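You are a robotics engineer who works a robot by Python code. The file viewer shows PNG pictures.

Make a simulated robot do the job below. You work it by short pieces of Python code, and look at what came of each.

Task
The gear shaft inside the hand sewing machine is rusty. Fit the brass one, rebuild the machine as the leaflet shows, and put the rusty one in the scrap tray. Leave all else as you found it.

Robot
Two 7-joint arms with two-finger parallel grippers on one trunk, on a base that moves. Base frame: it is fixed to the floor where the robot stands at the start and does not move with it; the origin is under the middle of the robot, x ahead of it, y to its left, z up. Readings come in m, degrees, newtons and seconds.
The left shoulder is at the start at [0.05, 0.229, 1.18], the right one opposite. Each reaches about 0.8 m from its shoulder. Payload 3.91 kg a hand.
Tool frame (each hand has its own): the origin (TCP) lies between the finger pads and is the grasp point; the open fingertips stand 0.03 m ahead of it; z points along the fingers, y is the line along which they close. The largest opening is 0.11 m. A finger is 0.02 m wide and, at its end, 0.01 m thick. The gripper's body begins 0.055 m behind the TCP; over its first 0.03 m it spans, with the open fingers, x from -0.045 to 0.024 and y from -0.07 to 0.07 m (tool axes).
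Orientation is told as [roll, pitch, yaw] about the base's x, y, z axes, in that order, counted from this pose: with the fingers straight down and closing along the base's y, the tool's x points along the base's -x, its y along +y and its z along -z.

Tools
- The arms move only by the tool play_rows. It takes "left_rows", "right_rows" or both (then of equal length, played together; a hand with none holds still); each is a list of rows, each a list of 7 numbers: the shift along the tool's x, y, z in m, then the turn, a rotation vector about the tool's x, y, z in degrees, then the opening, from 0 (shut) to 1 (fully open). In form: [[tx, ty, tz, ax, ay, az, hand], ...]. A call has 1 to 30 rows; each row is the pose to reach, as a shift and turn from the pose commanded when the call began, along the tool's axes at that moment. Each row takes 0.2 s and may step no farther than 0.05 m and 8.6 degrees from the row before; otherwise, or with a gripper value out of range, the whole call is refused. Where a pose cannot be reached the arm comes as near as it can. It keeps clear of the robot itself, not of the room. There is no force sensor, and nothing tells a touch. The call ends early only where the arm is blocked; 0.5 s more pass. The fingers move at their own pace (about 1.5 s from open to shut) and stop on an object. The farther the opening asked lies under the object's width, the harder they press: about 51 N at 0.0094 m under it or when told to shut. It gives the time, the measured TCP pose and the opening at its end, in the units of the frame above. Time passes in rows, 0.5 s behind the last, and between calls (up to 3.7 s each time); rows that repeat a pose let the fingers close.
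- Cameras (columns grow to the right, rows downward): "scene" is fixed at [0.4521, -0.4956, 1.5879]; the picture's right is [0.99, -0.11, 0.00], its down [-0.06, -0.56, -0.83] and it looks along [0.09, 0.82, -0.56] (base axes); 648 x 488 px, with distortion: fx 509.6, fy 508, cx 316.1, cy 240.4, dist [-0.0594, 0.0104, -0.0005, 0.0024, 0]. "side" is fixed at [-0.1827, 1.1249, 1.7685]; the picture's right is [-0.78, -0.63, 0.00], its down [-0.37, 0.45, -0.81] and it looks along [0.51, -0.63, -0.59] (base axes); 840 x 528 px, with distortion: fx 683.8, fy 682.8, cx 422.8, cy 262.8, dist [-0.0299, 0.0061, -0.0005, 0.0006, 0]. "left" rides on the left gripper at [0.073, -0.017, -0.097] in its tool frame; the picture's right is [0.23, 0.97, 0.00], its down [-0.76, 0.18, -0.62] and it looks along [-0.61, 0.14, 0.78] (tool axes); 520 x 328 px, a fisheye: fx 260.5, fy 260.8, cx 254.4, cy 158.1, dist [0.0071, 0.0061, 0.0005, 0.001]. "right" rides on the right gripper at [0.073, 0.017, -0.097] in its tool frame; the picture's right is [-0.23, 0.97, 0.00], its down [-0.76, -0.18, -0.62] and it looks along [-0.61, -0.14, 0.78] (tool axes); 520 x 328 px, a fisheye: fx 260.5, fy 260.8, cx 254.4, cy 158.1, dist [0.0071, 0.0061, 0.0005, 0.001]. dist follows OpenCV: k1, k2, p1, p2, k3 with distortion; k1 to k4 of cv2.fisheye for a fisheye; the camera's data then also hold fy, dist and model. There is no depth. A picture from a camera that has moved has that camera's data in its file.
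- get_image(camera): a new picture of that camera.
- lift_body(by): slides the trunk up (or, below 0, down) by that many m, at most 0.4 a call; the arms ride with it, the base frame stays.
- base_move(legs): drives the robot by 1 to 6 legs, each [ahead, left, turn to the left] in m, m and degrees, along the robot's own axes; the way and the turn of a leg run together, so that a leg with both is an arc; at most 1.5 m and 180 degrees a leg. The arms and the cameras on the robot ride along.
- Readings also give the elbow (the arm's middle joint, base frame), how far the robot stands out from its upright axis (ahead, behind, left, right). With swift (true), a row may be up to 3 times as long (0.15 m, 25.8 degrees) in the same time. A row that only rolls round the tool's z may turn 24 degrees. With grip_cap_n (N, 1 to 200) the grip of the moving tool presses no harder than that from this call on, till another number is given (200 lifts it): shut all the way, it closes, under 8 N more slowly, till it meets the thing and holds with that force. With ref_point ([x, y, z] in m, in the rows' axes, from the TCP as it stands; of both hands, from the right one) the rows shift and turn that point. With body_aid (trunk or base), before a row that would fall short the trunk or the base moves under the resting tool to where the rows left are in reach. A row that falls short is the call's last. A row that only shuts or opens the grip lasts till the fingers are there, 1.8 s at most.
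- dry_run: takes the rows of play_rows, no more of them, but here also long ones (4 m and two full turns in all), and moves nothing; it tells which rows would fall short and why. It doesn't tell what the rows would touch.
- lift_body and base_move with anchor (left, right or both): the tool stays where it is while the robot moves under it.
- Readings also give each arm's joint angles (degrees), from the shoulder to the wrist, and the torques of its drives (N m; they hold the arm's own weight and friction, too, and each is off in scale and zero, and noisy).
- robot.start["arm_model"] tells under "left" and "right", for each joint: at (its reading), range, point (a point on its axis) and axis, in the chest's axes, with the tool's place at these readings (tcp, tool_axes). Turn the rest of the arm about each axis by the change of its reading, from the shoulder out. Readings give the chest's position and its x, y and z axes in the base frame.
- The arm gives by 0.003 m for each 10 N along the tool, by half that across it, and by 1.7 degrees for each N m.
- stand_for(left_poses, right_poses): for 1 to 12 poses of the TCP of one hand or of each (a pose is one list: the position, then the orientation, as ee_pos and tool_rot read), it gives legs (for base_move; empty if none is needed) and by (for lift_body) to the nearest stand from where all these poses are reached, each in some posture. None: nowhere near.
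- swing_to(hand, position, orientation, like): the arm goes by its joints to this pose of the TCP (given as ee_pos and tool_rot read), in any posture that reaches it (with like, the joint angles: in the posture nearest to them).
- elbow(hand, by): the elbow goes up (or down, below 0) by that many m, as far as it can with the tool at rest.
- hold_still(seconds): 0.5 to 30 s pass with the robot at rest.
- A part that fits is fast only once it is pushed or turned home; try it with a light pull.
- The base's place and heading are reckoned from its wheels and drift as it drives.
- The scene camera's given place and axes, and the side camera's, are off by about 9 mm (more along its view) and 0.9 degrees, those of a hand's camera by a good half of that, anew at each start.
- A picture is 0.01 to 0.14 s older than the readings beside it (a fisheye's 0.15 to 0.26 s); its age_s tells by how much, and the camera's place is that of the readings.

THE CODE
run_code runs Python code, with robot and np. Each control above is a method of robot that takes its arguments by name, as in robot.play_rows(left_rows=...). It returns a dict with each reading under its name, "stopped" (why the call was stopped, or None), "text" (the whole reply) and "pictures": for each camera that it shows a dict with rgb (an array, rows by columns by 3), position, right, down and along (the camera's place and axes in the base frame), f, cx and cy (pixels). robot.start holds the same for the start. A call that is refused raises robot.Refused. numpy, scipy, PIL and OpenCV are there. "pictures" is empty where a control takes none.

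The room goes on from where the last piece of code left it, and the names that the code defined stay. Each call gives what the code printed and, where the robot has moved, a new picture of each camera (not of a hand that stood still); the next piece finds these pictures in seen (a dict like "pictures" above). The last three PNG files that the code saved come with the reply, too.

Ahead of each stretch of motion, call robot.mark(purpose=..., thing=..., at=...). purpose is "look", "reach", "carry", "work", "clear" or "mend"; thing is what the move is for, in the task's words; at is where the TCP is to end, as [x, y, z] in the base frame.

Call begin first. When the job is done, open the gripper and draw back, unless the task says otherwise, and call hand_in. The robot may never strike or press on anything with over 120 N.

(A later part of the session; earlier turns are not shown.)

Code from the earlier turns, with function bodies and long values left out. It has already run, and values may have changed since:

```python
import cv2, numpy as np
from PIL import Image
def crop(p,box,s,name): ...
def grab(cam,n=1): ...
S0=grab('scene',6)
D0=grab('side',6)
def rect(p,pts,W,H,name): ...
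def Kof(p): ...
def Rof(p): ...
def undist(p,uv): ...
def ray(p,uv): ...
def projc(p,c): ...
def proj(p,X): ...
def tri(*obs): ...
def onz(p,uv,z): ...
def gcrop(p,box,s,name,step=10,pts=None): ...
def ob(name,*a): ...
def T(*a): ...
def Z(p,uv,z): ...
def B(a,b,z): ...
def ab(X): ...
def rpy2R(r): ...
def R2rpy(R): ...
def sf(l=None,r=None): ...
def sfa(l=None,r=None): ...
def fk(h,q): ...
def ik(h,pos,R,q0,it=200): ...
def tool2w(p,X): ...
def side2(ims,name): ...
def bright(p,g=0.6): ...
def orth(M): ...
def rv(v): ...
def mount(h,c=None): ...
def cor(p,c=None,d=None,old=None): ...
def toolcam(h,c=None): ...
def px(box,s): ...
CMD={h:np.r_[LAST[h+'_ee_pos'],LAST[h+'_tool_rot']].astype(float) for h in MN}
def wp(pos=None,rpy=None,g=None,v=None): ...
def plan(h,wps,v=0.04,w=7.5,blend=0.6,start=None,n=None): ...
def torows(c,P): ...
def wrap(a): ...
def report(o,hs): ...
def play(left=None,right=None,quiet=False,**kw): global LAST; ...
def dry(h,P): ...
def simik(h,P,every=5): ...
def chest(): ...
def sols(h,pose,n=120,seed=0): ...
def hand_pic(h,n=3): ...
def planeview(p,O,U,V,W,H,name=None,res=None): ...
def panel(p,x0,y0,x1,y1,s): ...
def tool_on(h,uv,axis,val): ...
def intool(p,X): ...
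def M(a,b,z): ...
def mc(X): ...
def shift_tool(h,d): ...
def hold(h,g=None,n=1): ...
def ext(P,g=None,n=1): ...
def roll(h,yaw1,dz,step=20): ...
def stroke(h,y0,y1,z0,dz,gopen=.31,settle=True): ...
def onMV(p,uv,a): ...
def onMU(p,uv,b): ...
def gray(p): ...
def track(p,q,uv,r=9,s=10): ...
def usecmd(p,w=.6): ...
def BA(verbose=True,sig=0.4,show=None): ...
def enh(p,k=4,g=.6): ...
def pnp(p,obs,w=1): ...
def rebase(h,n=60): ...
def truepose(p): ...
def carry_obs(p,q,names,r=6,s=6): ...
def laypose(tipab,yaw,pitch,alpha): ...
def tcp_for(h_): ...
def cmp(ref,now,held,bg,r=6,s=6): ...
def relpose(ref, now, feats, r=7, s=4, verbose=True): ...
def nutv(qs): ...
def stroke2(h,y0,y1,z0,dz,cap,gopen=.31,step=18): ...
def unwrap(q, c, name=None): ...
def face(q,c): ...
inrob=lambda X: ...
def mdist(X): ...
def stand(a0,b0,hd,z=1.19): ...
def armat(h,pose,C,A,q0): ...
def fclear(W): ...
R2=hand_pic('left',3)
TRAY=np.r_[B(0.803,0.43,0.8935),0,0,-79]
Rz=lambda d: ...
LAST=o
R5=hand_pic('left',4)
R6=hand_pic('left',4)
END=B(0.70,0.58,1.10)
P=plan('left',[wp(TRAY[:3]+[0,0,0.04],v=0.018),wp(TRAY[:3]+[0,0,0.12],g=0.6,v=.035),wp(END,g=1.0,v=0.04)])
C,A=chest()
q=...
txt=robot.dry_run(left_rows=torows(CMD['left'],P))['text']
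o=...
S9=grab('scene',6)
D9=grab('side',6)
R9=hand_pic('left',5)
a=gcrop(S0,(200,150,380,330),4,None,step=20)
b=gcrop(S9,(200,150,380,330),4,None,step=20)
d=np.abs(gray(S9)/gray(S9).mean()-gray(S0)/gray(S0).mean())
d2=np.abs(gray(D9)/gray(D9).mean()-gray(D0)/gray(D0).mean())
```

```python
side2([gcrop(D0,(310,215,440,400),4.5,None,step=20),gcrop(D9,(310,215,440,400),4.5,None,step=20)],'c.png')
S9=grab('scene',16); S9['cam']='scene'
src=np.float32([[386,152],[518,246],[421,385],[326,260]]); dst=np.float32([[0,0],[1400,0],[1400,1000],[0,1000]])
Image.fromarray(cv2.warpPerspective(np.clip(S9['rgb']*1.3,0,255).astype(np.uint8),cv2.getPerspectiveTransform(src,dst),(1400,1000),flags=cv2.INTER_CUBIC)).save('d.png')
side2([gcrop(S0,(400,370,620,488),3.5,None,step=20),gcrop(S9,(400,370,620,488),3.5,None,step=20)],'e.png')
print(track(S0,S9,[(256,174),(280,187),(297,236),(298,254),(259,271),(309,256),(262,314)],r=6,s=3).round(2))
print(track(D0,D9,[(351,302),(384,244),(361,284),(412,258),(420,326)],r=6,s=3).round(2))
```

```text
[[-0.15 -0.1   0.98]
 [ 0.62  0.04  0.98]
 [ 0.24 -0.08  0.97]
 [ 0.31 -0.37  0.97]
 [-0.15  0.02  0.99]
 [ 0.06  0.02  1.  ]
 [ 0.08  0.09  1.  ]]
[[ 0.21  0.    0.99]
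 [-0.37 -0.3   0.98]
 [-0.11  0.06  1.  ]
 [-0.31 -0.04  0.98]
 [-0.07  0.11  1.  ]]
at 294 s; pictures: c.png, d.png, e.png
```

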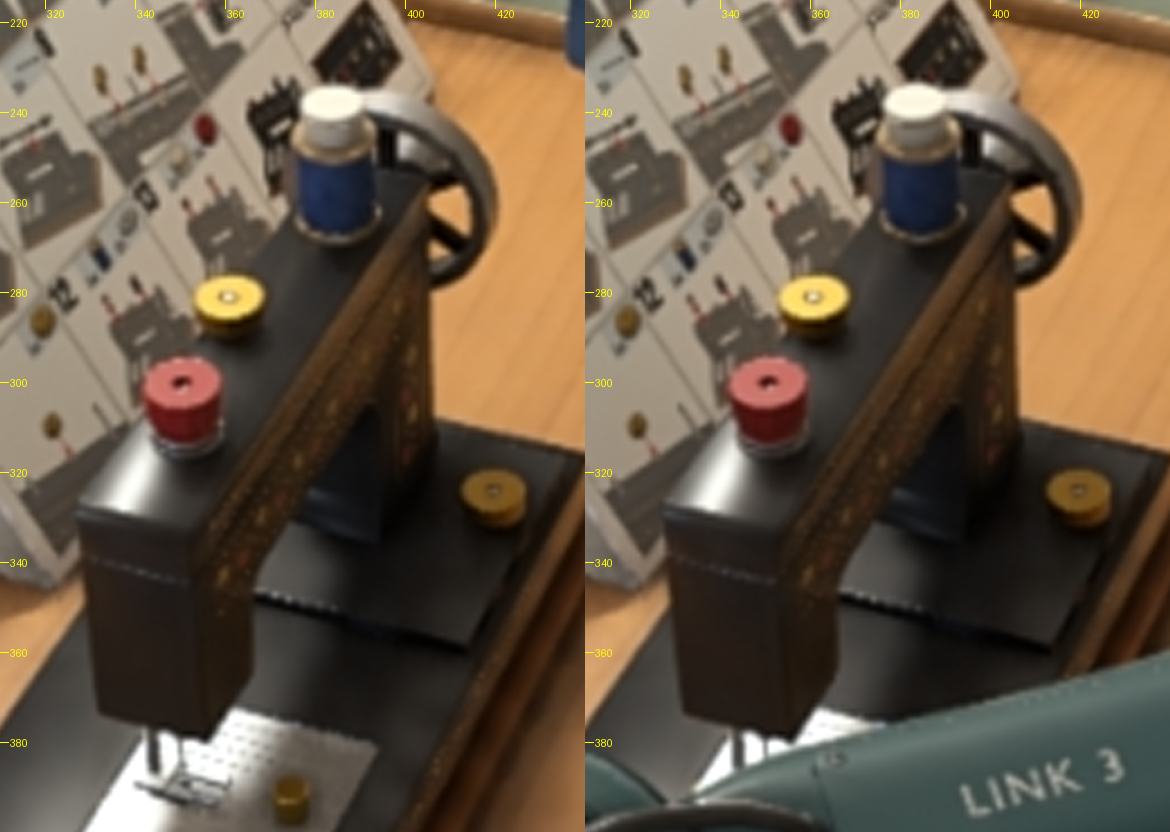

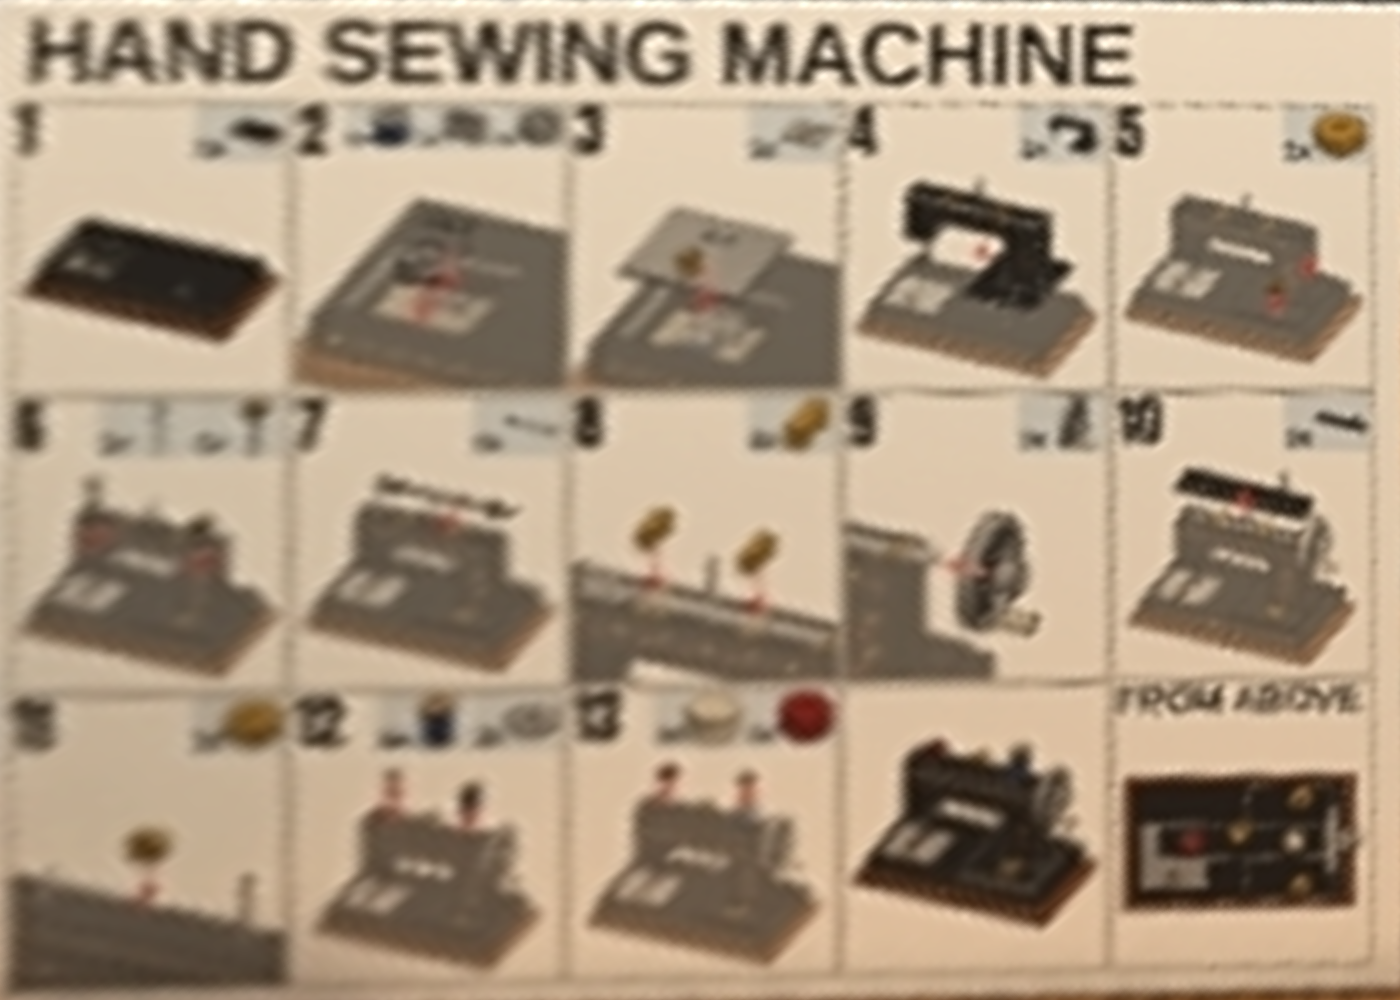

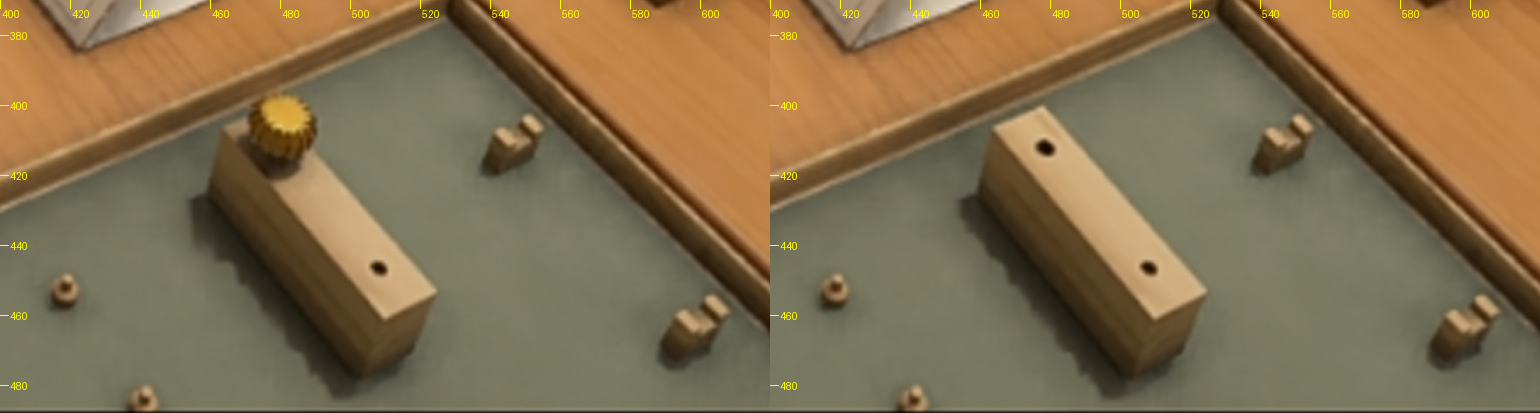

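Request:
hand_in()

```text
Handed in.
```

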